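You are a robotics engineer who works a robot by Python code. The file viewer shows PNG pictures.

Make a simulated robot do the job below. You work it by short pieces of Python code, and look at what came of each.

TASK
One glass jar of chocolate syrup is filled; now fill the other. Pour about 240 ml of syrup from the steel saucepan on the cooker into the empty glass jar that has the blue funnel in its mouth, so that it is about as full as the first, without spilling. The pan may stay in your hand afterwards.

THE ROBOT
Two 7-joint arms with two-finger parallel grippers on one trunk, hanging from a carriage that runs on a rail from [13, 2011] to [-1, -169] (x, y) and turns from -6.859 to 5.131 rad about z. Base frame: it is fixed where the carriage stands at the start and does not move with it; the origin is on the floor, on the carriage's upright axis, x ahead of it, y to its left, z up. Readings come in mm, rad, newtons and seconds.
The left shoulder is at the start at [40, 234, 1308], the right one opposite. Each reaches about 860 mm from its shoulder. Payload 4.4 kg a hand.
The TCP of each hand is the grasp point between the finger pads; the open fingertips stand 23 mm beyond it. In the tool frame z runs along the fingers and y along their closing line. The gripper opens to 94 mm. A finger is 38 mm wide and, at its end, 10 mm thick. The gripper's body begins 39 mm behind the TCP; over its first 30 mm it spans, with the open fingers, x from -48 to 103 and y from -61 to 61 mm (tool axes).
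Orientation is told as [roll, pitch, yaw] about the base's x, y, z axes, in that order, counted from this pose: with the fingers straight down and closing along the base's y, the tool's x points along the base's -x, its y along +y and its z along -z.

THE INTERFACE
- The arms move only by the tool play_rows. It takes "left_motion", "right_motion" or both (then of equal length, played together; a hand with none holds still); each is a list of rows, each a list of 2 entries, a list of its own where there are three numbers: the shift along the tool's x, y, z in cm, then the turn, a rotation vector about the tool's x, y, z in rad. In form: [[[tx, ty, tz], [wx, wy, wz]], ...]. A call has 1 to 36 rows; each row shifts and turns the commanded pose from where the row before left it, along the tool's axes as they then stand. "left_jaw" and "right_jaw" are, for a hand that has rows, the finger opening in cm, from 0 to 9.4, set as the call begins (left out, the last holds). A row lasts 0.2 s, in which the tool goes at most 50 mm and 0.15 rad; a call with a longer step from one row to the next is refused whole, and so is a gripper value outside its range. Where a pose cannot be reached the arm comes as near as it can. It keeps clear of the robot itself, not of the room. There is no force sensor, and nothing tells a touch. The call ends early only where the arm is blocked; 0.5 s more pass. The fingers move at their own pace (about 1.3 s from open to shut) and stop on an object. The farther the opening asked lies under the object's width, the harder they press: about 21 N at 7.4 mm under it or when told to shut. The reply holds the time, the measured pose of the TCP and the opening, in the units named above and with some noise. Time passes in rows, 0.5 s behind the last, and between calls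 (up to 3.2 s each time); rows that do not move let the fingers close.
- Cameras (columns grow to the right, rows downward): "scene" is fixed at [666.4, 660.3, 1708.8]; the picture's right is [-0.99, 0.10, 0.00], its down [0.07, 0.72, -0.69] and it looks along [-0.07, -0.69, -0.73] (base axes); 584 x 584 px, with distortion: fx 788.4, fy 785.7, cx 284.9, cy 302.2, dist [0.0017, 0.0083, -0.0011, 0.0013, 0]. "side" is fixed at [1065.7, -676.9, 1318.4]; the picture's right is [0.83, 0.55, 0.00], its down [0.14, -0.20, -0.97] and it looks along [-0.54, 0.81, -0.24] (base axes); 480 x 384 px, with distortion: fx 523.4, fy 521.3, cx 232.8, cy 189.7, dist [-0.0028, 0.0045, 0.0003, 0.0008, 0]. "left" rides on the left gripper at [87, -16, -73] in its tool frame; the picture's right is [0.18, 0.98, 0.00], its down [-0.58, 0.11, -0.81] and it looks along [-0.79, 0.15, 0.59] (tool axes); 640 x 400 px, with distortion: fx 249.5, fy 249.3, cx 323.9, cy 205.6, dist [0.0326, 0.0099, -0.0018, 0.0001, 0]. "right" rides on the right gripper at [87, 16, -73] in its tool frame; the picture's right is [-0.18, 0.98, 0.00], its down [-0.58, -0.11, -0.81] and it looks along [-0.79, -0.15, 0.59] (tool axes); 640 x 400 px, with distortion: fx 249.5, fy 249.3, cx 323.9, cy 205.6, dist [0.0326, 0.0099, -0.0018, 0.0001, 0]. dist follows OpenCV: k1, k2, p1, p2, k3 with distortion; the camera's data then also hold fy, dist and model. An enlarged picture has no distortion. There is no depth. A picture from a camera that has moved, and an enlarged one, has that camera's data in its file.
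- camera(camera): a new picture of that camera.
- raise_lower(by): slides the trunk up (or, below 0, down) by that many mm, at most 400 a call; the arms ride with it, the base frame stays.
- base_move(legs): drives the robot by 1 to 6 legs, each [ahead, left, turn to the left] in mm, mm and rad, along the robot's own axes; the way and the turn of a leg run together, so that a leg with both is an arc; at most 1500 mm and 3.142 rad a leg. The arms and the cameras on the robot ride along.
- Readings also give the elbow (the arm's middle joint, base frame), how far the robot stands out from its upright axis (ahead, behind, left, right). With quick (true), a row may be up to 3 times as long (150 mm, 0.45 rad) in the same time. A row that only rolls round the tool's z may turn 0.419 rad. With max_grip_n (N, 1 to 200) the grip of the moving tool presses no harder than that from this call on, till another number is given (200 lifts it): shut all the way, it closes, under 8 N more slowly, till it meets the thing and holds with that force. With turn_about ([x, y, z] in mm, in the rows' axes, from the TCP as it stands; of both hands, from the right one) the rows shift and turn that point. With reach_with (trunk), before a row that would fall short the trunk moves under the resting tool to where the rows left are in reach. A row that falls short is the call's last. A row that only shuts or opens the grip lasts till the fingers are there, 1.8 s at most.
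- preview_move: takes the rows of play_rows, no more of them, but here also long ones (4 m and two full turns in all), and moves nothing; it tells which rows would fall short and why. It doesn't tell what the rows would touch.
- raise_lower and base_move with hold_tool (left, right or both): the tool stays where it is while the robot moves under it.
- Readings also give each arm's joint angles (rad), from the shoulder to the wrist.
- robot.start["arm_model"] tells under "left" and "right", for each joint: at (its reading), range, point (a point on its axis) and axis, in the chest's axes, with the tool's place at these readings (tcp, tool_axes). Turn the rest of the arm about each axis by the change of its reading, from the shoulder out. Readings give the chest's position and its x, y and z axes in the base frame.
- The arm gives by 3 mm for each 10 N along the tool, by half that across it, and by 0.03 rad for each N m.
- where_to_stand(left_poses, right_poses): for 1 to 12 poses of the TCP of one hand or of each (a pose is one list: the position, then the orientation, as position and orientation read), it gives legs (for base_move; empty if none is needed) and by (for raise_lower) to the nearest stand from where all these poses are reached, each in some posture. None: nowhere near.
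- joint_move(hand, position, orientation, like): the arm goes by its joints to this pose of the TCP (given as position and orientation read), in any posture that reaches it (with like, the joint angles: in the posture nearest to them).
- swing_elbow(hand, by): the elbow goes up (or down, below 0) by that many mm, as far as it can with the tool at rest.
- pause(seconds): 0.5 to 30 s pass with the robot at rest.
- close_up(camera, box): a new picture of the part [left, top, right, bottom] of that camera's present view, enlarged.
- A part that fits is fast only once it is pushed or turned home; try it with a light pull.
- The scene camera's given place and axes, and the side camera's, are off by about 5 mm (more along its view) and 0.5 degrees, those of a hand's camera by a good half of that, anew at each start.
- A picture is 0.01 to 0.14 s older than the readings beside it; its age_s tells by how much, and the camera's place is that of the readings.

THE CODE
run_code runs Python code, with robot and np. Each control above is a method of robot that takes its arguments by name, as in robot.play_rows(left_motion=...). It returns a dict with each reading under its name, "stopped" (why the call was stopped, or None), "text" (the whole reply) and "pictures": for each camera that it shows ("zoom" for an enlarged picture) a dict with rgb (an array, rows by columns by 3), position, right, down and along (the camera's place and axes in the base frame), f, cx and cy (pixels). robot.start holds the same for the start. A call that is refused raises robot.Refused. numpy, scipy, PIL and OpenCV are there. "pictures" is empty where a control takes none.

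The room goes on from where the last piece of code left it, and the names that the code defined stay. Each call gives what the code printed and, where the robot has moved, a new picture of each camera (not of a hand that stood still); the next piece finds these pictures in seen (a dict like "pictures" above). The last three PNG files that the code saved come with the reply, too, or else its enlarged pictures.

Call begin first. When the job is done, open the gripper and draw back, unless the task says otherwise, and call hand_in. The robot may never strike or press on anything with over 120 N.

Request:
begin()

```text
The code runs in /workdir/runs/start0.
clock: 0.0
left_position: [557.4, 273.0, 1356.8]
left_orientation: [0.001, 0.0, 0.001]
left_gripper_width: 93.9
left_joint angles: [1.775, 0.728, -1.278, 1.475, -1.447, 2.011, -2.344]
left_elbow: [332.3, 459.7, 1377.4]
right_position: [573.2, -225.7, 1292.7]
right_orientation: [0.002, 0.002, -0.001]
right_gripper_width: 93.9
right_joint angles: [1.557, 0.627, -1.122, 1.511, -1.611, 2.009, -2.271]
right_elbow: [358.1, -428.7, 1318.2]
trunk travel left (down, up): [-525.0, 245.0]
robot x, y, heading: [-3.2, 0.4, 0.0]
stands out: [629.0, 94.0, 540.0, 514.0]
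chest position: [1.4, -0.3, 1308.5]
chest axes: [[1.0, 0.0, 0.0], [0.0, 1.0, 0.0], [0.0, 0.0, 1.0]]
at 0 s; pictures: scene, right, left, side
```

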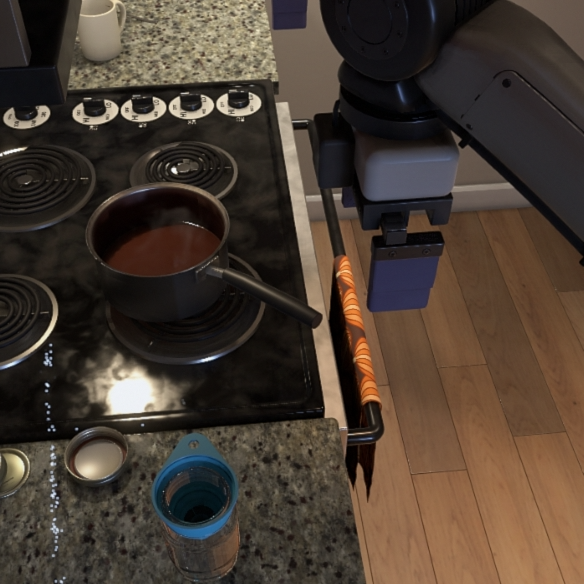

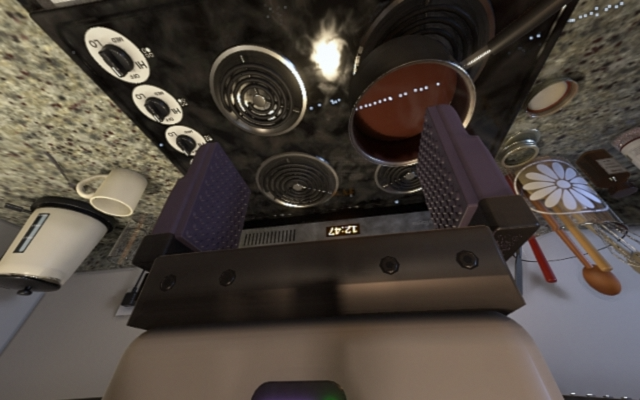

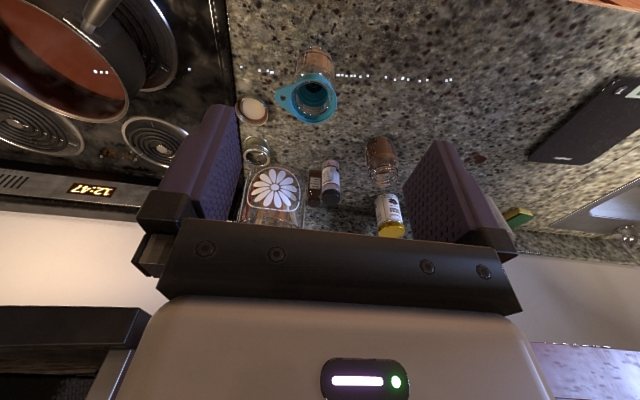

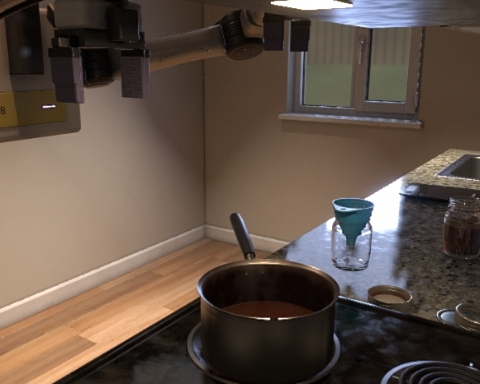

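```python
import json
from PIL import Image
print(robot.start.keys())
print(robot.start['arm_model'])
for k,p in robot.start['pictures'].items():
    print(k,{a:b for a,b in p.items() if a!='rgb'})
r=robot.close_up(camera='side',box=[300,170,480,330])
r=robot.close_up(camera='scene',box=[110,410,290,584])
r=robot.close_up(camera='scene',box=[70,160,340,380])
print(r['pictures']['zoom'].keys(), r['pictures']['zoom']['rgb'].shape)
```

```text
dict_keys(['stopped', 'text', 'clock', 'left_position', 'left_orientation', 'left_gripper_width', 'left_joint angles', 'left_elbow', 'right_position', 'right_orientation', 'right_gripper_width', 'right_joint angles', 'right_elbow', 'trunk travel left (down, up)', 'robot x, y, heading', 'stands out', 'chest position', 'chest axes', 'pictures', 'arm_model'])
{'left': {'at': [1.7757, 0.72798, -1.27741, 1.47533, -1.44688, 2.00992, -2.34328], 'range': [[-1.15192, 2.96706], [-0.40143, 2.56563], [-2.56563, 2.56563], [0.03491, 2.51327], [-2.86234, 2.86234], [-2.00713, 2.00713], [-3.00197, 3.00197]], 'point': [[40.0, 161.4, 0.0], [40.0, 234.3, 0.0], [122.1, 309.1, 17.1], [331.4, 461.2, 69.8], [418.3, 416.5, 117.6], [558.1, 273.1, 211.7], [558.1, 273.1, 156.7]], 'axis': [[0.0, -1.0, 0.0], [-0.2034, 0.0, 0.9791], [-0.7309, -0.6654, -0.1519], [0.3831, -0.2159, -0.8981], [-0.6319, 0.6479, -0.4253], [0.7159, 0.6982, -0.0001], [0.0, 0.0001, 1.0]], 'slides': [False, False, False, False, False, False, False], 'tcp': [558.2, 273.1, 49.7], 'tool_axes': [[-1.0, -0.0003, 0.0], [-0.0003, 1.0, -0.0001], [0.0, -0.0001, -1.0]]}, 'right': {'at': [1.55683, 0.62727, -1.12277, 1.51076, -1.61129, 2.00887, -2.2698], 'range': [[-1.15192, 2.96706], [-0.40143, 2.56563], [-2.56563, 2.56563], [0.03491, 2.51327], [-2.86234, 2.86234], [-2.00713, 2.00713], [-3.00197, 3.00197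]], 'point': [[40.0, -161.4, 0.0], [40.0, -234.4, 0.0], [131.0, -300.3, -1.3], [359.9, -431.3, 9.1], [444.9, -378.8, 52.1], [573.8, -225.3, 146.0], [573.8, -225.3, 91.0]], 'axis': [[0.0, -1.0, 0.0], [-0.014, 0.0, -0.9999], [0.8096, -0.5869, -0.0113], [-0.2416, -0.3507, 0.9048], [0.5825, 0.6933, 0.4242], [-0.7656, 0.6433, 0.0001], [-0.0001, 0.0001, -1.0]], 'slides': [False, False, False, False, False, False, False], 'tcp': [573.8, -225.3, -16.0], 'tool_axes': [[-1.0, -0.0003, 0.0001], [-0.0003, 1.0, 0.0001], [-0.0001, 0.0001, -1.0]]}}
scene {'position': array([ 666.4,  660.3, 1708.8]), 'right': array([-0.9949,  0.1005,  0.    ]), 'down': array([ 0.0729,  0.7216, -0.6885]), 'along': array([-0.0692, -0.685 , -0.7253]), 'f': 788.4, 'cx': 284.9, 'cy': 302.2, 'fy': 785.7, 'dist': array([ 0.0017,  0.0083, -0.0011,  0.0013,  0.    ]), 'model': 'radial', 'age_s': 0.032}
right {'position': array([ 486.2, -208.4, 1365. ]), 'right': array([ 0.1833,  0.9831, -0.0012]), 'down': array([ 0.5821, -0.1075,  0.806 ]), 'along': array([ 0.7921, -0.1485, -0.592 ]), 'f': 249.5, 'cx': 323.9, 'cy': 205.6, 'fy': 249.3, 'dist': array([ 0.0326,  0.0099, -0.0018,  0.0001,  0.    ]), 'model': 'radial', 'age_s': 0.028}
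left {'position': array([ 470.7,  256.4, 1431.1]), 'right': array([-1.845e-01,  9.828e-01,  8.000e-04]), 'down': array([0.5821, 0.1087, 0.8058]), 'along': array([ 0.7919,  0.1492, -0.5921]), 'f': 249.5, 'cx': 323.9, 'cy': 205.6, 'fy': 249.3, 'dist': array([ 0.0326,  0.0099, -0.0018,  0.0001,  0.    ]), 'model': 'radial', 'age_s': 0.032}
side {'position': array([1065.7, -676.9, 1318.4]), 'right': array([0.8324, 0.5542, 0.    ]), 'down': array([ 0.1352, -0.203 , -0.9698]), 'along': array([-0.5375,  0.8072, -0.2439]), 'f': 523.4, 'cx': 232.8, 'cy': 189.7, 'fy': 521.3, 'dist': array([-0.0028,  0.0045,  0.0003,  0.0008,  0.    ]), 'model': 'radial', 'age_s': 0.028}
dict_keys(['position', 'right', 'down', 'along', 'f', 'cx', 'cy', 'age_s', 'rgb']) (584, 584, 3)
at 0 s; pictures: 002_zoom.png, 003_zoom.png, 004_zoom.png
```

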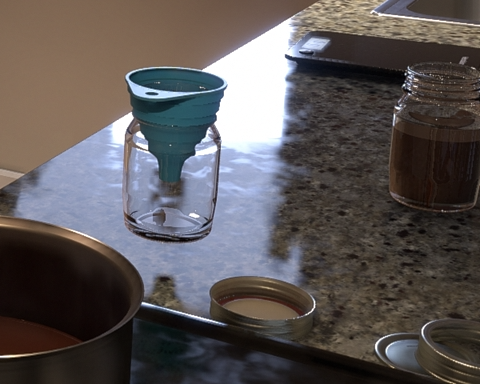

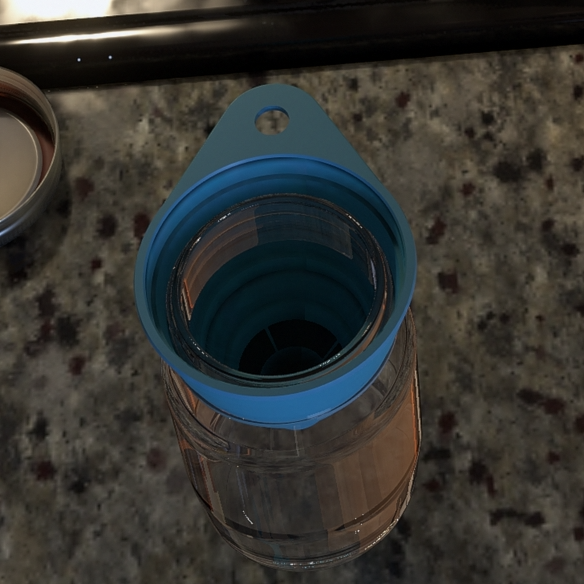

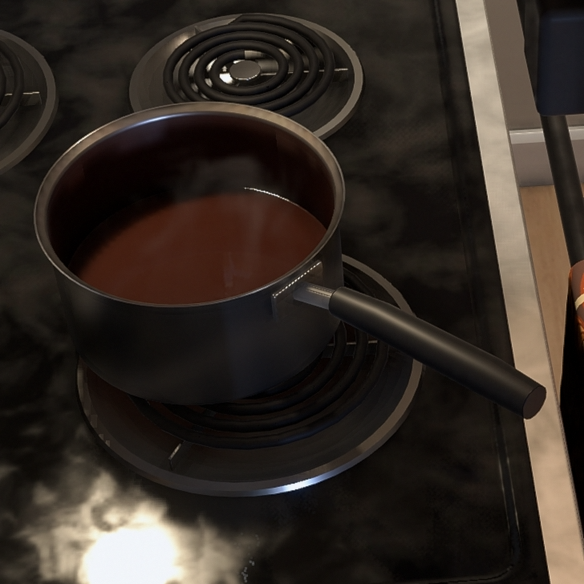

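```python
import cv2, pickle
from scipy.spatial.transform import Rotation as Rot
from scipy.optimize import least_squares
def camK(p):
    return np.array([[p['f'],0,p['cx']],[0,p.get('fy',p['f']),p['cy']],[0,0,1.]]), np.array(p.get('dist',np.zeros(5)),float)
def camR(p): return np.array([p['right'],p['down'],p['along']],float)
def ray(p,u,v):
    K,d=camK(p)
    x=cv2.undistortPoints(np.array([[[u,v]]],float),K,d)[0,0]
    D=camR(p).T@np.array([x[0],x[1],1.]); return np.array(p['position'],float),D/np.linalg.norm(D)
def proj(p,X):
    X=np.atleast_2d(np.array(X,float)); K,d=camK(p)
    Y=(X-p['position'])@camR(p).T
    return cv2.projectPoints(Y,np.zeros(3),np.zeros(3),K,d)[0][:,0]
def tri(*obs):
    A=np.zeros((3,3));b=np.zeros(3);rs=[]
    for p,u,v in obs:
        o,D=ray(p,u,v);M=np.eye(3)-np.outer(D,D);A+=M;b+=M@o;rs.append((o,M))
    X=np.linalg.solve(A,b)
    return X,[round(float(np.linalg.norm(M@(X-o))),1) for o,M in rs]
def atz(p,u,v,z):
    o,D=ray(p,u,v);return o+D*(z-o[2])/D[2]
def zoom(cam,box):
    return robot.close_up(camera=cam,box=box)['pictures']['zoom']
np.set_printoptions(precision=3,suppress=True)
S0=robot.start['pictures']
zs_f=zoom('side',[305,190,405,280])
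zs_p=zoom('side',[180,200,360,384])
zl_f=zoom('left',[255,35,365,135])
for z in (zs_f,zs_p,zl_f): print({a:b for a,b in z.items() if a!='rgb'},z['rgb'].shape)
```

```text
{'position': array([1065.7, -676.9, 1318.4]), 'right': array([0.832, 0.554, 0.   ]), 'down': array([ 0.135, -0.203, -0.97 ]), 'along': array([-0.537,  0.807, -0.244]), 'f': 2223.4, 'cx': -278.9, 'cy': -1.1, 'age_s': 0.028} (384, 480, 3)
{'position': array([1065.7, -676.9, 1318.4]), 'right': array([0.832, 0.554, 0.   ]), 'down': array([ 0.135, -0.203, -0.97 ]), 'along': array([-0.537,  0.807, -0.244]), 'f': 1087.9, 'cx': 162.7, 'cy': -21.5, 'age_s': 0.028} (384, 480, 3)
{'position': array([ 470.7,  256.4, 1431.1]), 'right': array([-0.184,  0.983,  0.001]), 'down': array([0.582, 0.109, 0.806]), 'along': array([ 0.792,  0.149, -0.592]), 'f': 1018.6, 'cx': 376.2, 'cy': 683.2, 'age_s': 0.032} (397, 640, 3)
at 0 s; pictures: 005_zoom.png, 006_zoom.png, 007_zoom.png
```

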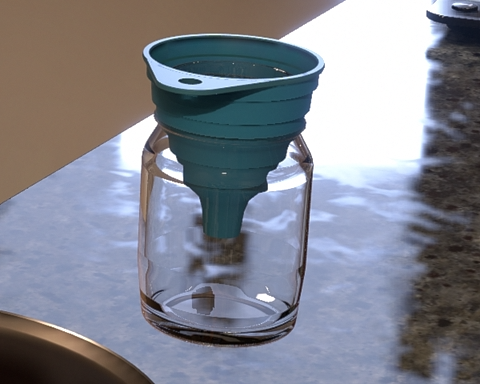

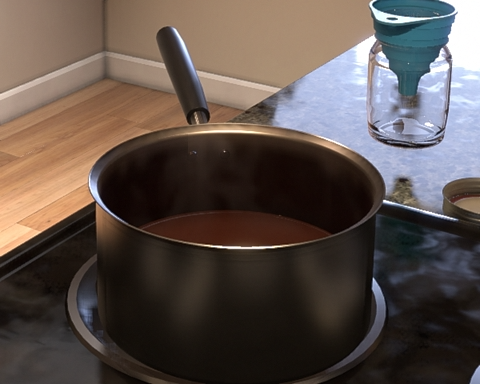

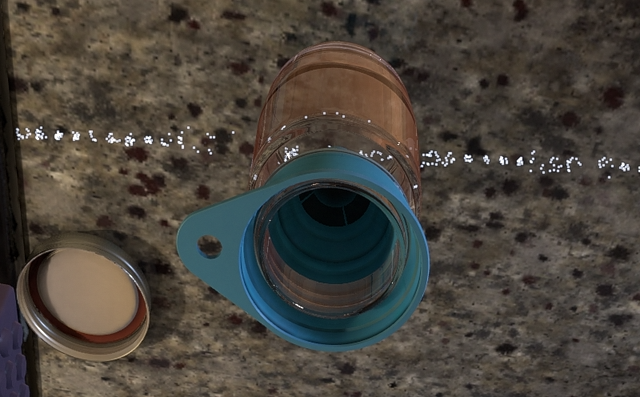

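```python
zc_f=zoom('scene',[110,410,290,584])
zc_p=zoom('scene',[70,160,340,380])
zr_p=zoom('right',[340,0,580,180])
print('tab hole',tri((zc_f,271.5,121),(zs_f,190,81),(zl_f,209,246)))
print('tab hole',tri((zc_f,271.5,121),(zs_f,190,81)))
print('tab hole',tri((zl_f,209,246),(zs_f,190,81)))
def fitcircle(obs,x0,n=720):
    # obs list of (p,[(u,v)..]); horizontal circle
    t=np.linspace(0,2*np.pi,n)
    def res(x):
        P=np.c_[x[0]+x[3]*np.cos(t),x[1]+x[3]*np.sin(t),np.full(n,x[2])]
        out=[]
        for p,pts in obs:
            for u,v in pts:
                q=atz(p,u,v,x[2]); o,D=ray(p,u,v)
                uv=proj(p,P); d=np.linalg.norm(uv-[u,v],axis=1); i=d.argmin()
                a=uv[i-1];b=uv[(i+1)%n]; nn=np.array([-(b-a)[1],(b-a)[0]]);nn/=np.linalg.norm(nn)+1e-9
                out.append((np.array([u,v])-uv[i])@nn*np.linalg.norm(P[i]-p['position'])/p['f'])
        return np.array(out)
    s=least_squares(res,x0,diff_step=1e-4);return s.x,s.fun
fr=fitcircle([(zc_f,[(135,280),(416,265),(275,398),(180,365),(380,360)]),(zs_f,[(143,50),(324,65),(230,34),(280,42),(180,37),(290,82)]),(zl_f,[(429,265),(335,351),(335,170),(400,329),(275,331),(400,196)])],[730,330,1050,42])
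print(fr)
pr=fitcircle([(zc_p,[(35,210),(345,195),(190,103),(190,311),(80,287),(90,126),(300,128)]),(zs_p,[(88,183),(385,192),(235,123),(240,251),(130,232),(350,229),(140,137),(330,140)])],[760,-30,1050,90])
print(pr)
print('handle end',tri((zc_p,534,402),(zs_p,166,33)))
print('handle start',tri((zc_p,336,300),(zs_p,198,115)))
```

```text
tab hole (array([ 711.463,  226.502, 1044.233]), [7.2, 2.8, 6.8])
tab hole (array([ 714.564,  219.301, 1045.008]), [2.0, 2.0])
tab hole (array([ 710.439,  232.4  , 1040.216]), [1.2, 1.2])
(array([ 747.134,  701.185, 1043.683,  411.471]), array([ 19.867,  22.818, -17.887,  -6.724,  -5.998,  11.022,   2.346,
        -4.945,  -5.219,   1.035,  12.802, -30.742,  -0.213,  22.017,
       -27.294,  28.98 ,  -8.091]))
(array([ 754.285, -129.795, 1031.84 ,   93.008]), array([-2.185,  1.534,  0.579,  2.196, -0.29 ,  4.047, -0.174, -2.665,
       -0.067,  0.002,  0.049,  0.982, -1.068, -1.618,  0.036]))
handle end (array([ 571.349,   68.254, 1045.995]), [1.5, 1.5])
handle start (array([ 670.649,  -38.612, 1026.825]), [1.1, 1.1])
at 0 s; pictures: 008_zoom.png, 009_zoom.png, 010_zoom.png
```

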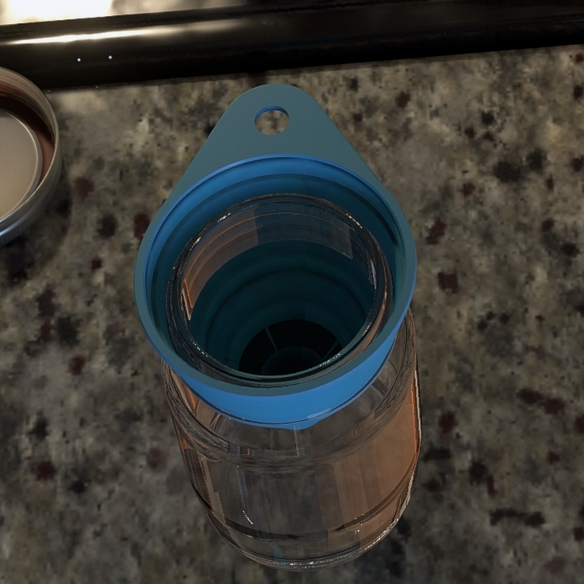

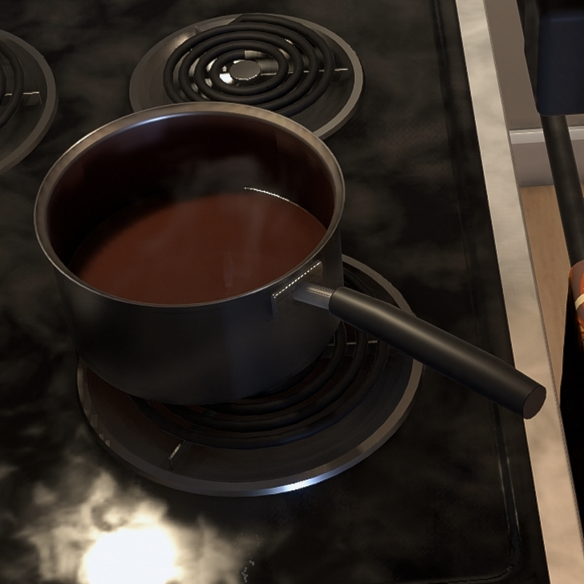

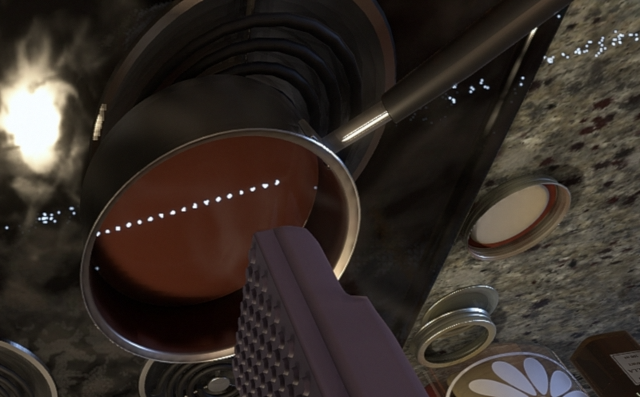

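```python
import time
R0=np.diag([-1.,1,-1])
def o2R(o): return Rot.from_euler('xyz',o).as_matrix()@R0
def R2o(R): return Rot.from_matrix(R@R0).as_euler('xyz')
ST=dict(robot.start)
def upd(r):
    for k,v in r.items():
        if k not in('pictures',): ST[k]=v
    if r.get('stopped'): print('STOPPED',r['stopped'])
    return r
def pose(h): return np.array(ST[h+'_position'],float),o2R(ST[h+'_orientation'])
def rows_from(poses,p0,R0_):
    rows=[];p,R=p0,R0_
    for q,Q in poses:
        rows.append([list(map(float,R.T@(q-p)/10)),list(map(float,Rot.from_matrix(R.T@Q).as_rotvec()))]);p,R=q,Q
    return rows
def line(p0,Ra,p1,Rb,step=30,astep=0.1,n=None,ease=False):
    rv=Rot.from_matrix(Ra.T@Rb).as_rotvec()
    if n is None: n=max(1,int(np.ceil(max(np.linalg.norm(p1-p0)/step,np.linalg.norm(rv)/astep))))
    ts=np.arange(1,n+1)/n
    if ease: ts=(1-np.cos(np.pi*ts))/2
    return [(p0+(p1-p0)*t,Ra@Rot.from_rotvec(rv*t).as_matrix()) for t in ts]
def move(h,p1,Rb=None,jaw=None,step=30,astep=0.1,n=None,ease=False,**kw):
    p0,Ra=pose(h)
    if Rb is None: Rb=Ra
    rows=rows_from(line(p0,Ra,np.array(p1,float),Rb,step,astep,n,ease),p0,Ra)
    for i in range(0,len(rows),36):
        a={h+'_motion':rows[i:i+36]}
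        if jaw is not None: a[h+'_jaw']=jaw
        r=upd(robot.play_rows(**a,**kw))
        if r['stopped']: break
    return r
def show(h):
    print(h,ST[h+'_position'],ST[h+'_orientation'],'w',ST[h+'_gripper_width'],'q',ST[h+'_joint angles'],'elb',ST[h+'_elbow'],'chest',ST['chest position'],'t',ST['clock'])
AM=robot.start['arm_model']
def fk(h,q,pts=False):
    m=AM[h];R=np.eye(3);t=np.zeros(3);P=[]
    for i in range(7):
        a=np.array(m['axis'][i]);a=a/np.linalg.norm(a);c=np.array(m['point'][i])
        P.append(R@c+t)
        Ri=Rot.from_rotvec(a*(q[i]-m['at'][i])).as_matrix()
        t=R@(c-Ri@c)+t;R=R@Ri
    p=R@np.array(m['tcp'])+t;Q=R@np.array(m['tool_axes']).T
    return (p,Q,P) if pts else (p,Q)
def ik(h,p,Q,q0,chest=None,head=0.):
    chest=np.array(ST['chest position'] if chest is None else chest)
    Rh=Rot.from_euler('z',head).as_matrix()
    p=Rh.T@(np.array(p)-chest);Q=Rh.T@Q
    lo,hi=np.array(AM[h]['range']).T
    q0=np.clip(q0,lo+1e-3,hi-1e-3)
    def res(q):
        a,A=fk(h,q);return np.r_[(a-p),300*Rot.from_matrix(A.T@Q).as_rotvec(),0.3*(q-q0)]
    s=least_squares(res,q0,bounds=(lo,hi));return s.x,np.linalg.norm(s.fun[:6])
print(fk('left',ST['left_joint angles']))
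zs_j=zoom('side',[425,185,480,265])
zc_h=zoom('scene',[185,240,335,345])
zl_j=zoom('left',[335,120,425,210])
```

```text
(array([558.194, 273.338,  49.158]), array([[-1.   , -0.   , -0.002],
       [-0.   ,  1.   ,  0.001],
       [ 0.002,  0.001, -1.   ]]))
at 0 s; pictures: 011_zoom.png, 012_zoom.png, 013_zoom.png
```

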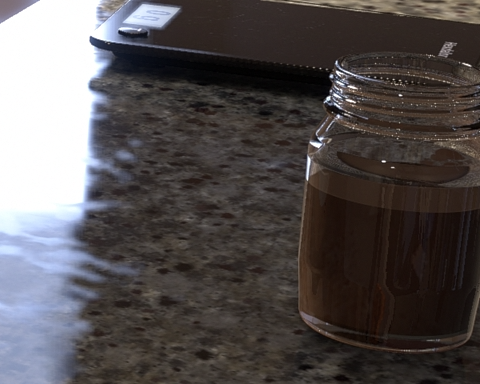

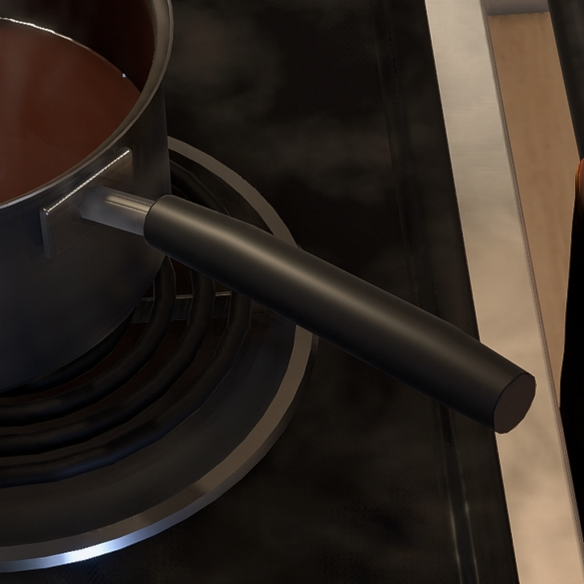

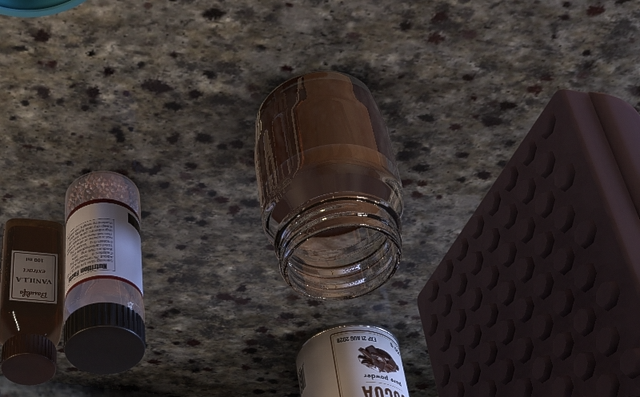

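```python
CAL=[]
def snap(h,boxes=(),store=True):
    r=upd(robot.camera(camera=h));p=r['pictures'][h]
    zs=[zoom(h,b) for b in boxes]
    e=dict(h=h,p=p,zs=zs,pose=pose(h) if h in('left','right') else None)
    if store: CAL.append(e)
    return e
def save(img,name): Image.fromarray(np.asarray(img).astype(np.uint8)).save(name)
B4=[[0,0,320,200],[160,0,480,200],[320,0,640,200]]
snap('left',B4);snap('right',B4)
move('left',[600,290,1200],o2R([0,0,0]));show('left');e1=snap('left',B4)
move('left',[610,200,1190],o2R([0,0,0.5]));show('left');e2=snap('left',B4)
move('left',[580,330,1170],o2R([0,-0.0,-0.6]));show('left');e3=snap('left',B4)
for i,e in enumerate((e1,e2,e3)): save(e['p']['rgb'],f'c{i}.png')
```

```text
left [602.7, 289.4, 1200.1] [0.001, 0.002, 0.001] w 93.9 q [1.653, 0.764, -1.557, 1.449, -1.52, 1.649, -2.456] elb [333.0, 468.7, 1332.9] chest [0.2, -0.6, 1312.1] t 1.7
left [607.7, 200.6, 1191.4] [-0.002, 0.004, 0.504] w 93.9 q [1.662, 0.6, -1.588, 1.428, -1.497, 1.613, -1.81] elb [367.2, 420.1, 1334.2] chest [-0.3, 0.1, 1307.7] t 3.2
left [582.5, 321.7, 1172.0] [0.004, -0.005, -0.536] w 93.9 q [1.616, 0.862, -1.567, 1.529, -1.546, 1.604, -3.012] elb [307.6, 497.4, 1321.5] chest [-0.3, -0.1, 1307.7] t 6.0
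at 6 s; pictures: scene, left, side, c0.png, c1.png, c2.png
```

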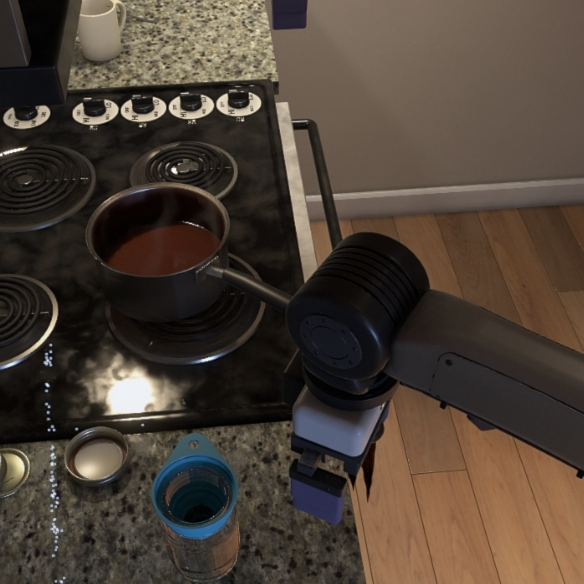

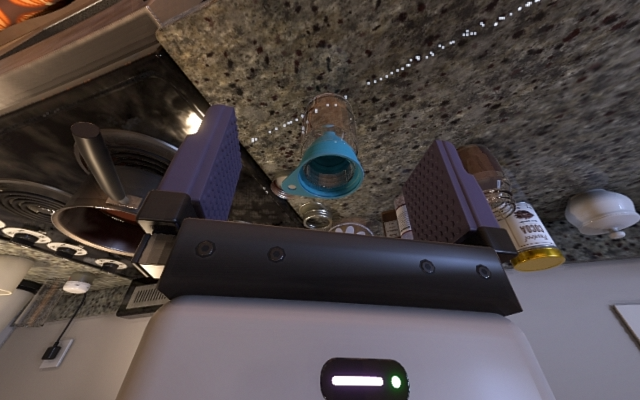

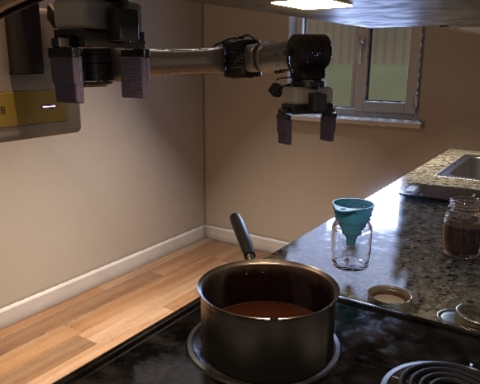

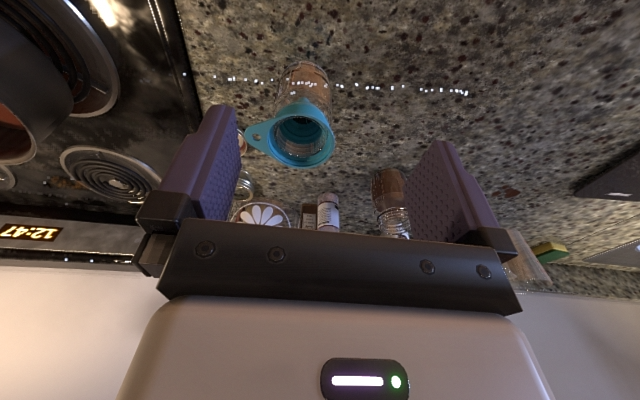

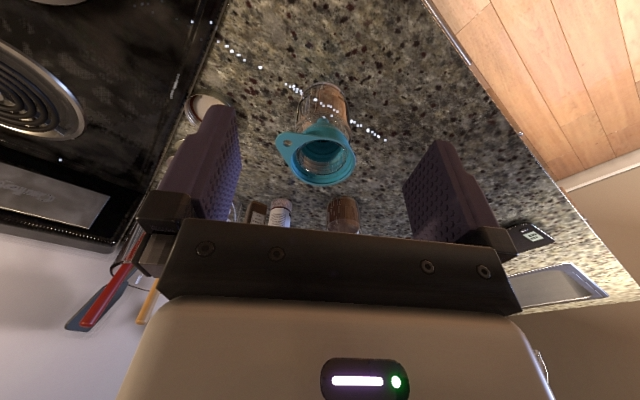

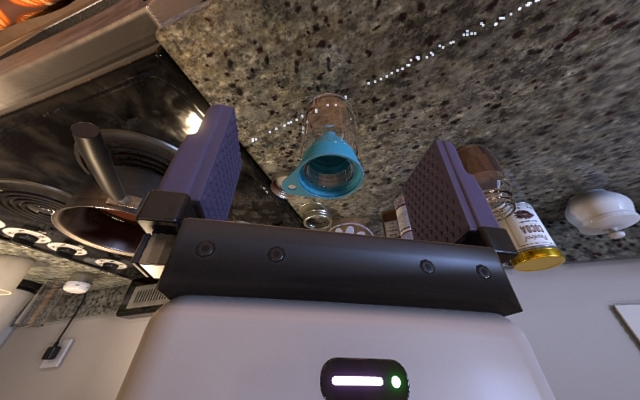

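```python
move('left',[660,220,1200],o2R([0,0,1.3]),astep=0.14);show('left');e1=snap('left',B4)
move('left',[700,330,1200],o2R([0,0,2.6]),astep=0.14);show('left');e2=snap('left',B4)
move('left',[680,400,1200],o2R([0,0,4.0]),astep=0.14);show('left');e3=snap('left',B4)
for i,e in enumerate((e1,e2,e3)): save(e['p']['rgb'],f'c{i}.png')
```

```text
left [660.3, 219.9, 1200.6] [0.005, -0.002, 1.304] w 93.9 q [1.642, 0.504, -1.543, 1.14, -1.538, 1.658, -1.201] elb [385.9, 391.8, 1337.8] chest [-0.3, 0.1, 1307.7] t 9.2
left [700.2, 330.0, 1199.0] [0.004, 0.0, 2.598] w 93.9 q [1.641, 0.513, -1.548, 0.794, -1.562, 1.656, -0.264] elb [379.6, 389.6, 1333.4] chest [-0.3, -0.0, 1307.7] t 11.5
left [679.6, 401.0, 1199.6] [0.005, 0.002, -2.284] w 93.9 q [1.632, 0.656, -1.541, 0.864, -1.576, 1.648, 1.065] elb [353.2, 438.5, 1337.9] chest [-0.9, -0.2, 1315.3] t 14.1
at 14 s; pictures: scene, left, side, c0.png, c1.png, c2.png
```

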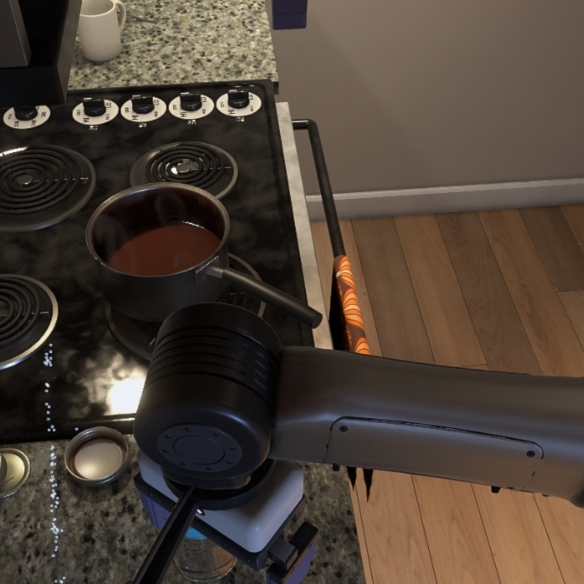

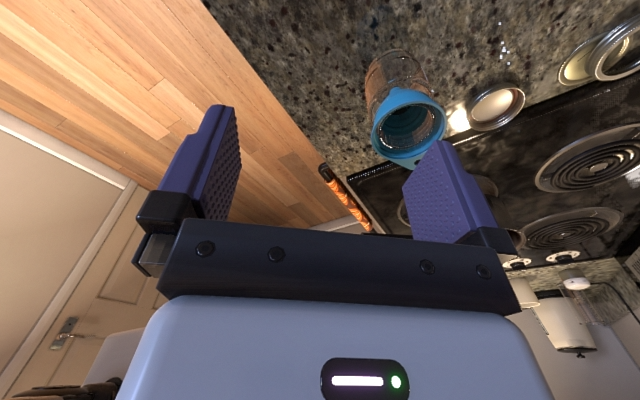

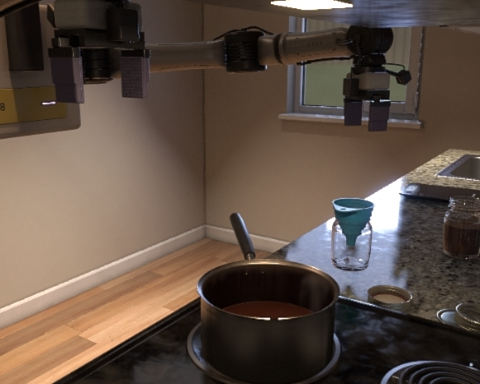

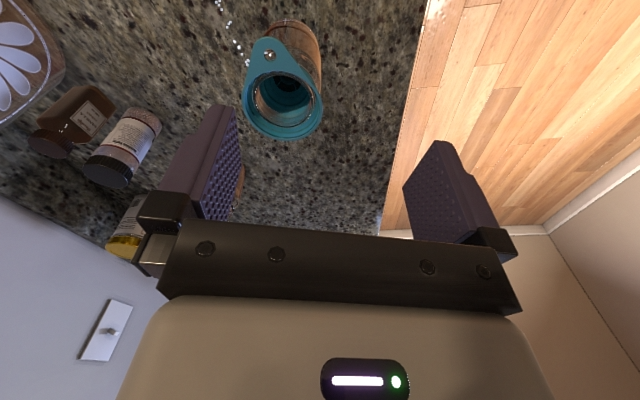

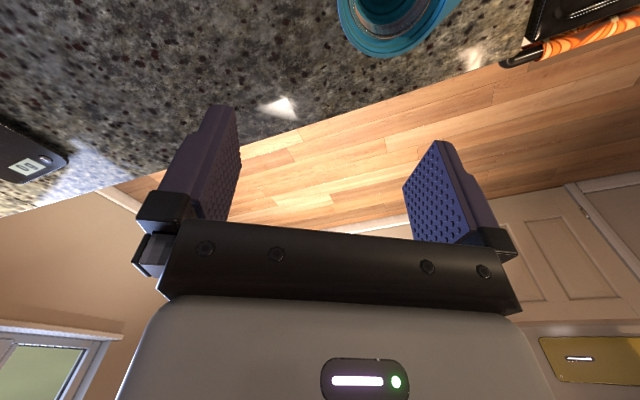

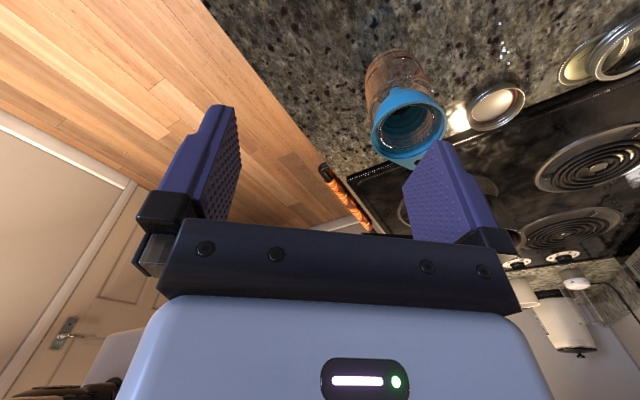

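```python
move('left',[640,300,1220],o2R([0,0,2.0]),astep=0.14)
move('left',[600,60,1190],o2R([0,0,0.0]),astep=0.14);show('left');e1=snap('left',B4)
move('left',[620,30,1170],o2R([0,0,-0.5]),astep=0.14);show('left');e2=snap('left',B4)
move('left',[420,480,1230],o2R([0,0,0.3]),step=45);show('left')
move('right',[640,-60,1200],o2R([0,0,0.7]),astep=0.14);show('right');e3=snap('right',B4)
for i,e in enumerate((e1,e2,e3)): save(e['p']['rgb'],f'c{i}.png')
move('right',[620,160,1200],o2R([0,0,0.8]),astep=0.14);show('right');e4=snap('right',B4)
move('right',[640,180,1190],o2R([0,0,1.5]),astep=0.14);show('right');e5=snap('right',B4)
move('right',[580,200,1200],o2R([0,0,0.2]),astep=0.14);show('right');e6=snap('right',B4)
```

```text
left [600.4, 58.9, 1190.3] [0.0, 0.0, 0.003] w 93.9 q [1.587, 0.316, -1.492, 1.34, -1.574, 1.656, -2.114] elb [400.5, 323.2, 1323.9] chest [-0.8, -0.3, 1315.3] t 21.1
left [618.4, 32.5, 1169.2] [-0.003, 0.006, -0.498] w 93.9 q [1.566, 0.218, -1.51, 1.197, -1.595, 1.628, -2.662] elb [412.4, 287.7, 1315.0] chest [-0.8, -0.3, 1315.3] t 22.2
left [419.9, 480.4, 1230.8] [-0.007, -0.007, 0.301] w 93.9 q [1.569, 1.429, -1.346, 1.908, -1.496, 1.772, -2.358] elb [124.1, 602.3, 1321.6] chest [-0.7, -0.4, 1315.3] t 24.9
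right [640.7, -58.3, 1199.0] [-0.002, 0.006, 0.702] w 93.9 q [1.606, 0.225, -1.471, 1.107, -1.59, 1.688, -2.962] elb [412.7, -288.4, 1324.6] chest [0.3, -0.3, 1309.1] t 26.7
right [625.6, 106.1, 1199.7] [-0.006, -0.003, 0.771] w 93.9 q [1.628, -0.204, -1.485, 0.696, -1.599, 1.66, -3.011] elb [400.4, -128.8, 1331.8] chest [0.3, -0.4, 1309.0] t 28.5
right [625.6, 106.3, 1199.7] [-0.006, -0.003, 0.771] w 93.9 q [1.628, -0.204, -1.485, 0.698, -1.599, 1.658, -3.009] elb [400.4, -128.8, 1331.8] chest [0.3, -0.2, 1309.0] t 28.8
right [584.5, 189.9, 1201.0] [0.003, -0.001, 0.249] w 93.9 q [1.672, -0.414, -1.559, 0.529, -1.497, 1.634, -2.445] elb [367.6, -53.5, 1337.5] chest [-1.0, -0.3, 1305.2] t 30.3
at 30 s; pictures: scene, right, left, side, c0.png, c1.png, c2.png
```

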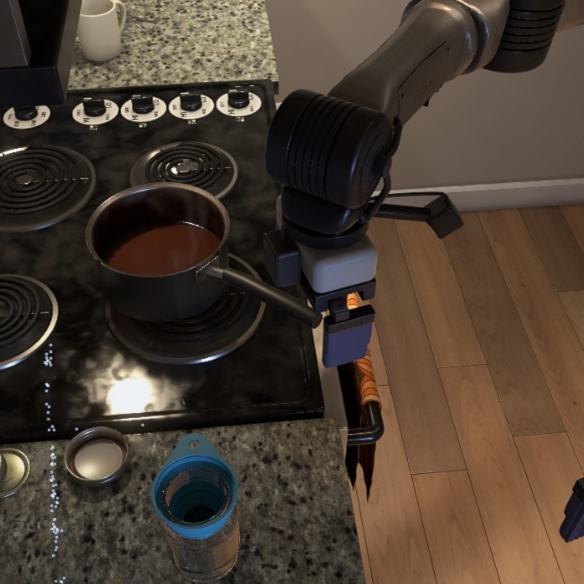

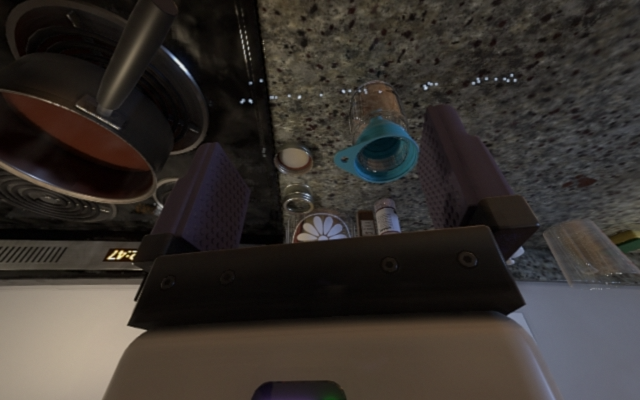

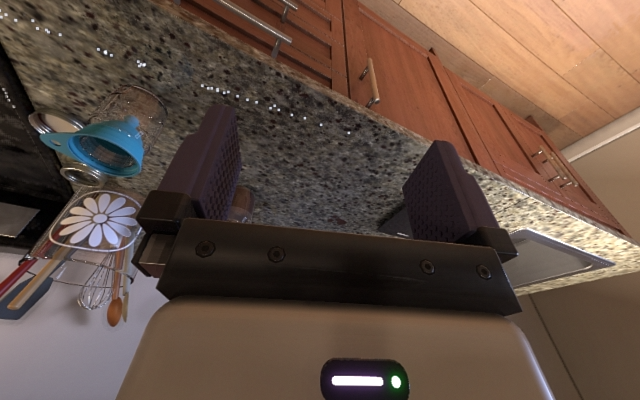

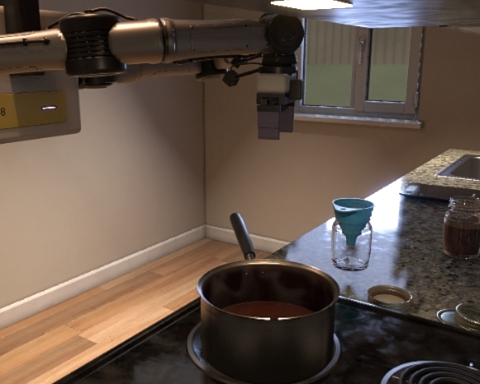

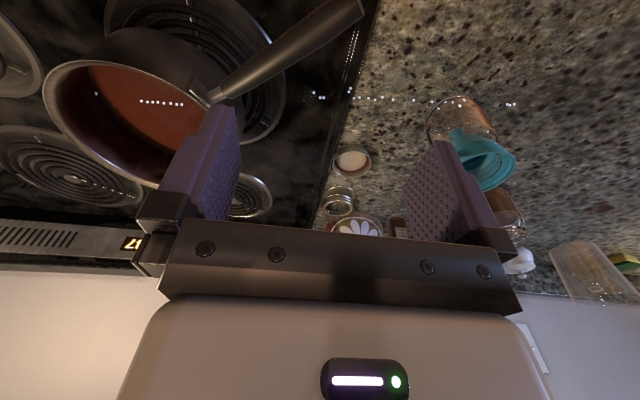

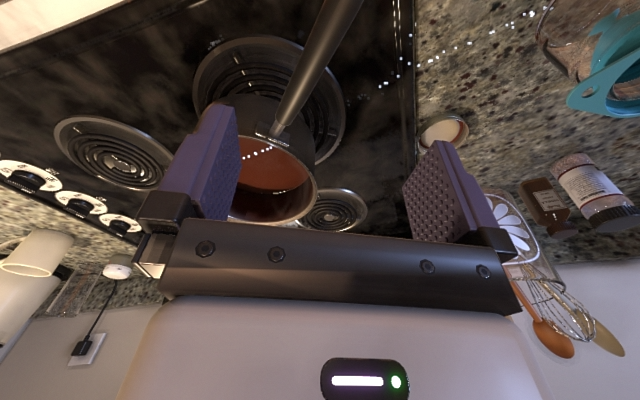

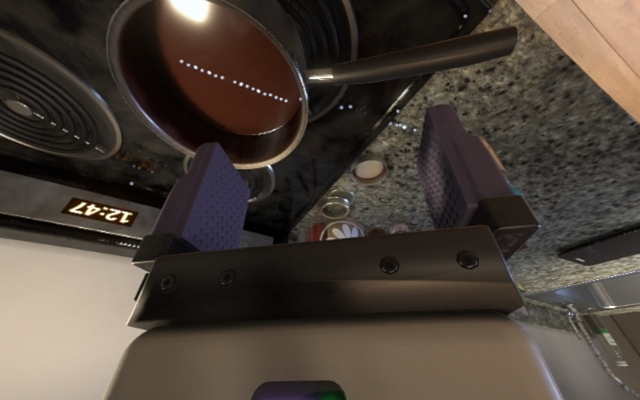

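```python
zc_c=[zoom('scene',[0,400,184,584]),zoom('scene',[184,400,368,584])]
zs_c=[zoom('side',[330,190,480,310])]
VIEWS=[]
for i,e in enumerate(CAL):
    for z in e['zs']: VIEWS.append((e['h'],i,z))
for z in zc_c: VIEWS.append(('scene',-1,z))
for z in zs_c: VIEWS.append(('side',-2,z))
X0,X1,Y0,Y1,SC=590,950,130,650,1.5
def warp(p,z):
    xs,ys=np.meshgrid(np.arange(X0,X1,1/SC),np.arange(Y0,Y1,1/SC))
    P=np.c_[xs.ravel(),ys.ravel(),np.full(xs.size,z)]
    Y=(P-p['position'])@camR(p).T
    u=(p['f']*Y[:,0]/Y[:,2]+p['cx']).reshape(xs.shape).astype('f4');v=(p['f']*Y[:,1]/Y[:,2]+p['cy']).reshape(xs.shape).astype('f4')
    u[(Y[:,2]<10).reshape(xs.shape)]=-100
    g=cv2.cvtColor(p['rgb'],cv2.COLOR_RGB2GRAY)
    w=cv2.remap(g,u,v,cv2.INTER_CUBIC);m=cv2.remap(np.full_like(g,255),u,v,cv2.INTER_NEAREST)
    return w,cv2.erode(m,np.ones((9,9),np.uint8)),u,v
sift=cv2.SIFT_create(contrastThreshold=0.02)
cl=cv2.createCLAHE(3,(8,8))
F=[]
for h,i,z in VIEWS:
    w,m,u,v=warp(z,915);w=cl.apply(w)
    k,d=sift.detectAndCompute(w,m)
    xy=np.array([a.pt for a in k]).reshape(-1,2)
    F.append((xy/SC+[X0,Y0],d))
print([len(f[0]) for f in F])
bf=cv2.BFMatcher();M=[]
for a in range(len(F)):
    for b in range(a+1,len(F)):
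        if VIEWS[a][1]==VIEWS[b][1] or len(F[a][0])<20 or len(F[b][0])<20: continue
        ms=[m for m,n in bf.knnMatch(F[a][1],F[b][1],k=2) if m.distance<0.75*n.distance]
        if len(ms)<8: continue
        A=F[a][0][[m.queryIdx for m in ms]];B=F[b][0][[m.trainIdx for m in ms]]
        ok=np.linalg.norm(A-B,axis=1)<35;A=A[ok];B=B[ok]
        if len(A)<8: continue
        H,inl=cv2.estimateAffine2D(A,B,ransacReprojThreshold=1.0)
        if H is None or inl.sum()<8: continue
        inl=inl.ravel()>0;A=A[inl];B=B[inl]
        s=np.random.permutation(len(A))[:25]
        M.append((a,b,proj(VIEWS[a][2],np.c_[A[s],np.full(len(s),915)]),proj(VIEWS[b][2],np.c_[B[s],np.full(len(s),915)])))
print(len(M),{h:sum(1 for m in M if h in(VIEWS[m[0]][0],VIEWS[m[1]][0])) for h in('left','right','scene','side')})
```

```text
[3934, 11891, 8834, 0, 0, 2367, 3553, 9104, 7457, 3532, 8133, 4830, 2335, 6716, 7496, 5565, 7142, 2585, 2934, 2584, 672, 564, 3081, 3554, 0, 4257, 8889, 0, 965, 3653, 0, 2110, 5032, 1503, 5546, 5509, 1472, 5553, 5562, 1441, 5913, 8237, 1381, 1091, 4974]
655 {'left': 565, 'right': 352, 'scene': 62, 'side': 34}
at 30 s; pictures: 087_zoom.png, 088_zoom.png, 089_zoom.png
```

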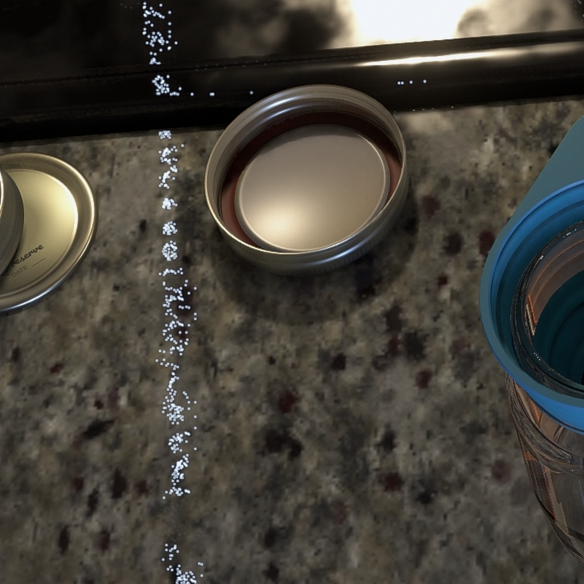

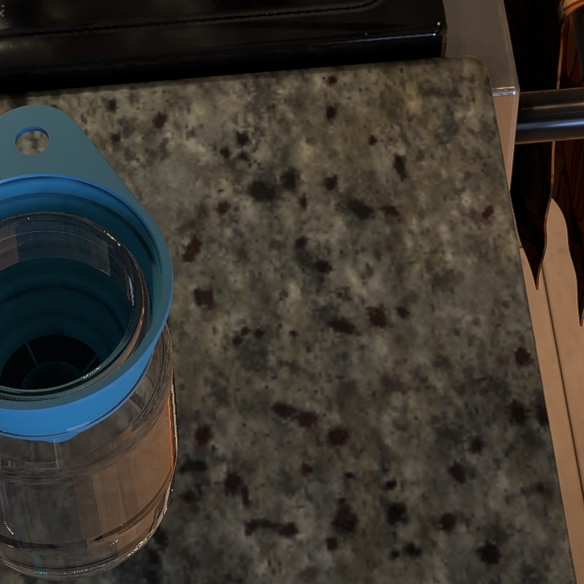

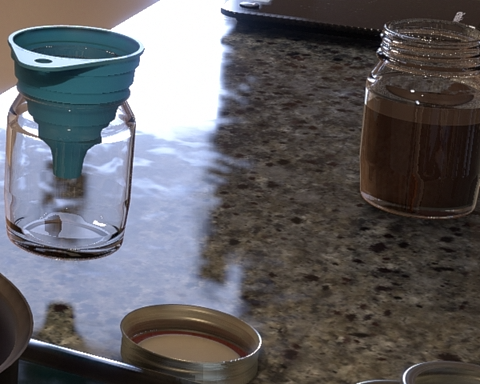

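```python
HS=['left','right','scene','side']
nshot=len(CAL)
def corr(p,c,extra=None):
    # c: 3 shift (cam axes), 3 rot (cam axes)
    R=camR(p).T
    U,_,Vt=np.linalg.svd(R);R=U@Vt
    c=np.array(c,float)+(0 if extra is None else extra)
    pos=np.array(p['position'])+R@c[:3];R2=R@Rot.from_rotvec(c[3:]).as_matrix()
    q=dict(p);q.update(position=pos,right=R2[:,0],down=R2[:,1],along=R2[:,2]);return q
def plane_pts(p,uv,z):
    D=np.c_[(uv[:,0]-p['cx'])/p['f'],(uv[:,1]-p['cy'])/p['f'],np.ones(len(uv))]@camR(p)
    return (p['position']+D*((z-p['position'][2])/D[:,2])[:,None])[:,:2]
UV=[[] for _ in VIEWS];IA=[];IB=[]
for a,b,A,B in M:
    for x,y in list(zip(A,B))[:10]:
        IA.append((a,len(UV[a])));UV[a].append(x);IB.append((b,len(UV[b])));UV[b].append(y)
UV=[np.array(u).reshape(-1,2) for u in UV];off=np.cumsum([0]+[len(u) for u in UV])
IA=np.array([off[a]+k for a,k in IA]);IB=np.array([off[a]+k for a,k in IB])
sig=np.r_[[3,3,4,.005,.005,.005]*2,[5,5,8,.009,.009,.009]*2]
sigs=np.tile([.6,.6,.6,.002,.002,.002],nshot)
def res(x):
    c=(x[:24]*sig).reshape(4,6);z=915+x[24];ex=(x[25:]*sigs).reshape(nshot,6)
    P=np.vstack([plane_pts(corr(v[2],c[HS.index(v[0])],ex[v[1]] if v[1]>=0 else None),UV[k],z) for k,v in enumerate(VIEWS)])
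    d=(P[IA]-P[IB]).ravel()/0.8
    d=np.sign(d)*np.sqrt(np.log1p(d*d))
    return np.r_[d,x[:24],x[25:]]
t0=time.time()
s=least_squares(res,np.zeros(25+6*nshot),max_nfev=25)
CC=dict(zip(HS,(s.x[:24]*sig).reshape(4,6)));ZC=915+s.x[24];EX=(s.x[25:]*sigs).reshape(nshot,6)
print(time.time()-t0,ZC,np.std(s.fun[:2*len(IA)]));
np.set_printoptions(precision=4,suppress=True)
print(CC);print(EX)
np.set_printoptions(precision=3,suppress=True)
C=lambda p,h:corr(p,CC[h])
print('tab hole',tri((C(zc_f,'scene'),271.5,121),(C(zs_f,'side'),190,81),(C(zl_f,'left'),209,246)))
print('handle end',tri((C(zc_p,'scene'),534,402),(C(zs_p,'side'),166,33)))
```

```text
5.723442792892456 913.1841836572573 0.1891959877176378
{'left': array([-3.5702,  1.2926, -3.9194, -0.0052, -0.004 , -0.0038]), 'right': array([ 0.3576, -0.0737,  1.416 , -0.0027,  0.001 ,  0.005 ]), 'scene': array([ 1.9641,  3.3725, -0.4744, -0.0054,  0.0003,  0.0039]), 'side': array([ 0.9813,  3.5203,  0.618 ,  0.0041, -0.0029, -0.002 ])}
[[ 0.143  -0.266   0.759  -0.001   0.0001 -0.0001]
 [ 0.0103  0.0586  0.0939 -0.0005  0.0005  0.0008]
 [-0.8833  0.7927 -0.9745  0.0001 -0.0002  0.0005]
 [ 0.2909  0.6325 -0.4573 -0.0015  0.0004  0.0009]
 [ 0.5637 -0.6721 -0.1791 -0.0005  0.0012 -0.0006]
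 [-0.1606  0.6874 -0.8399  0.0005 -0.      0.0003]
 [-0.0243 -0.1218  0.0129  0.0008 -0.0015 -0.0014]
 [-0.0853 -0.3959  0.8965 -0.     -0.0012  0.0012]
 [ 0.1905 -0.3535  0.2425 -0.0002  0.0002 -0.0013]
 [-0.1775 -0.2516  0.4517  0.0009  0.0003  0.0001]
 [ 0.597  -0.7366 -0.1072  0.0014  0.0003 -0.0011]
 [-0.645   0.5154  0.306  -0.0006 -0.001   0.0008]
 [-0.547   0.5223  0.3103 -0.0006 -0.0008  0.0008]
 [ 0.5989 -0.3626 -0.5712 -0.0002  0.0012 -0.0004]]
tab hole (array([ 711.475,  226.128, 1043.244]), [0.1, 0.4, 0.5])
handle end (array([ 567.879,   74.789, 1042.872]), [1.2, 1.2])
at 30 s; pictures: none, as the robot has not moved
```

```python
def circ(c,r,n=120,R=np.eye(3)):
    t=np.linspace(0,2*np.pi,n);return np.array(c)+np.c_[r*np.cos(t),r*np.sin(t),0*t]@R.T
def fitc(obs,x0):
    def res(x):
        out=[]
        for p,pts in obs:
            uv=proj(p,circ(x[:3],x[3],1500))
            for u,v in pts:
                d=np.linalg.norm(uv-[u,v],axis=1); i=d.argmin()
                a=uv[i-1];b=uv[(i+1)%1500]; nn=np.array([-(b-a)[1],(b-a)[0]]);nn/=np.linalg.norm(nn)+1e-9
                out.append((np.array([u,v])-uv[i])@nn*np.linalg.norm(x[:3]-p['position'])/p['f'])
        return np.array(out)
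    s=least_squares(res,x0,diff_step=1e-4);return s.x,s.fun
fr=fitc([(C(zc_f,'scene'),[(135,280),(416,265),(275,398)]),(C(zs_f,'side'),[(143,50),(324,65),(230,34)]),(C(zl_f,'left'),[(429,265),(335,351),(400,329),(275,331)])],[710,278,1043,42]);print(fr)
pr=fitc([(C(zc_p,'scene'),[(35,210),(345,195),(190,103),(190,311),(80,287),(90,126),(300,128)]),(C(zs_p,'side'),[(88,183),(385,192),(235,123),(240,251),(130,232),(350,229),(140,137),(330,140)]),(C(zr_p,'right'),[(81,270),(360,208),(250,128),(185,362)])],[754,-125,1030,92]);print(pr)
def overlay(p,curves,scale=1,gam=0.7):
    im=(255*(p['rgb']/255.)**gam).astype(np.uint8)
    im=cv2.resize(im,None,fx=scale,fy=scale,interpolation=cv2.INTER_CUBIC)
    cols=[(0,255,0),(255,255,0),(255,0,255),(0,255,255),(255,80,80),(255,255,255)]
    for k,c in enumerate(curves):
        uv=(proj(p,c)+0.5)*scale-0.5
        for u,v in uv:
            if abs(u)<5000 and abs(v)<5000: cv2.circle(im,(int(round(u)),int(round(v))),1,cols[k%6],-1)
    return im
x=pr[0]
cur=[circ(x[:3],x[3]),circ([x[0],x[1],x[2]-92],x[3]-5),circ([x[0],x[1],x[2]-70],x[3]-6)]
save(overlay(C(zc_p,'scene'),cur,1.5),'c0.png')
zs_p2=zoom('side',[170,240,360,384])
save(overlay(C(zs_p2,'side'),cur,1.8),'c1.png')
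save(overlay(corr(CAL[10]['zs'][0],CC['right'],EX[10]),cur,1.5),'c2.png')
```

```text
(array([ 711.604,  277.216, 1043.174,   40.687]), array([ 0.057,  0.138, -0.266,  0.091,  0.425,  0.161, -0.246, -0.107,
        0.273, -0.455]))
(array([ 750.869, -122.4  , 1027.298,   93.167]), array([-1.156, -0.025, -0.176,  1.906, -0.013,  3.865, -1.574, -0.21 ,
       -0.746,  0.997,  0.482,  2.273, -1.526, -0.09 ,  0.597, -0.767,
       -0.064, -0.377, -0.436]))
at 30 s; pictures: c0.png, c1.png, c2.png
```

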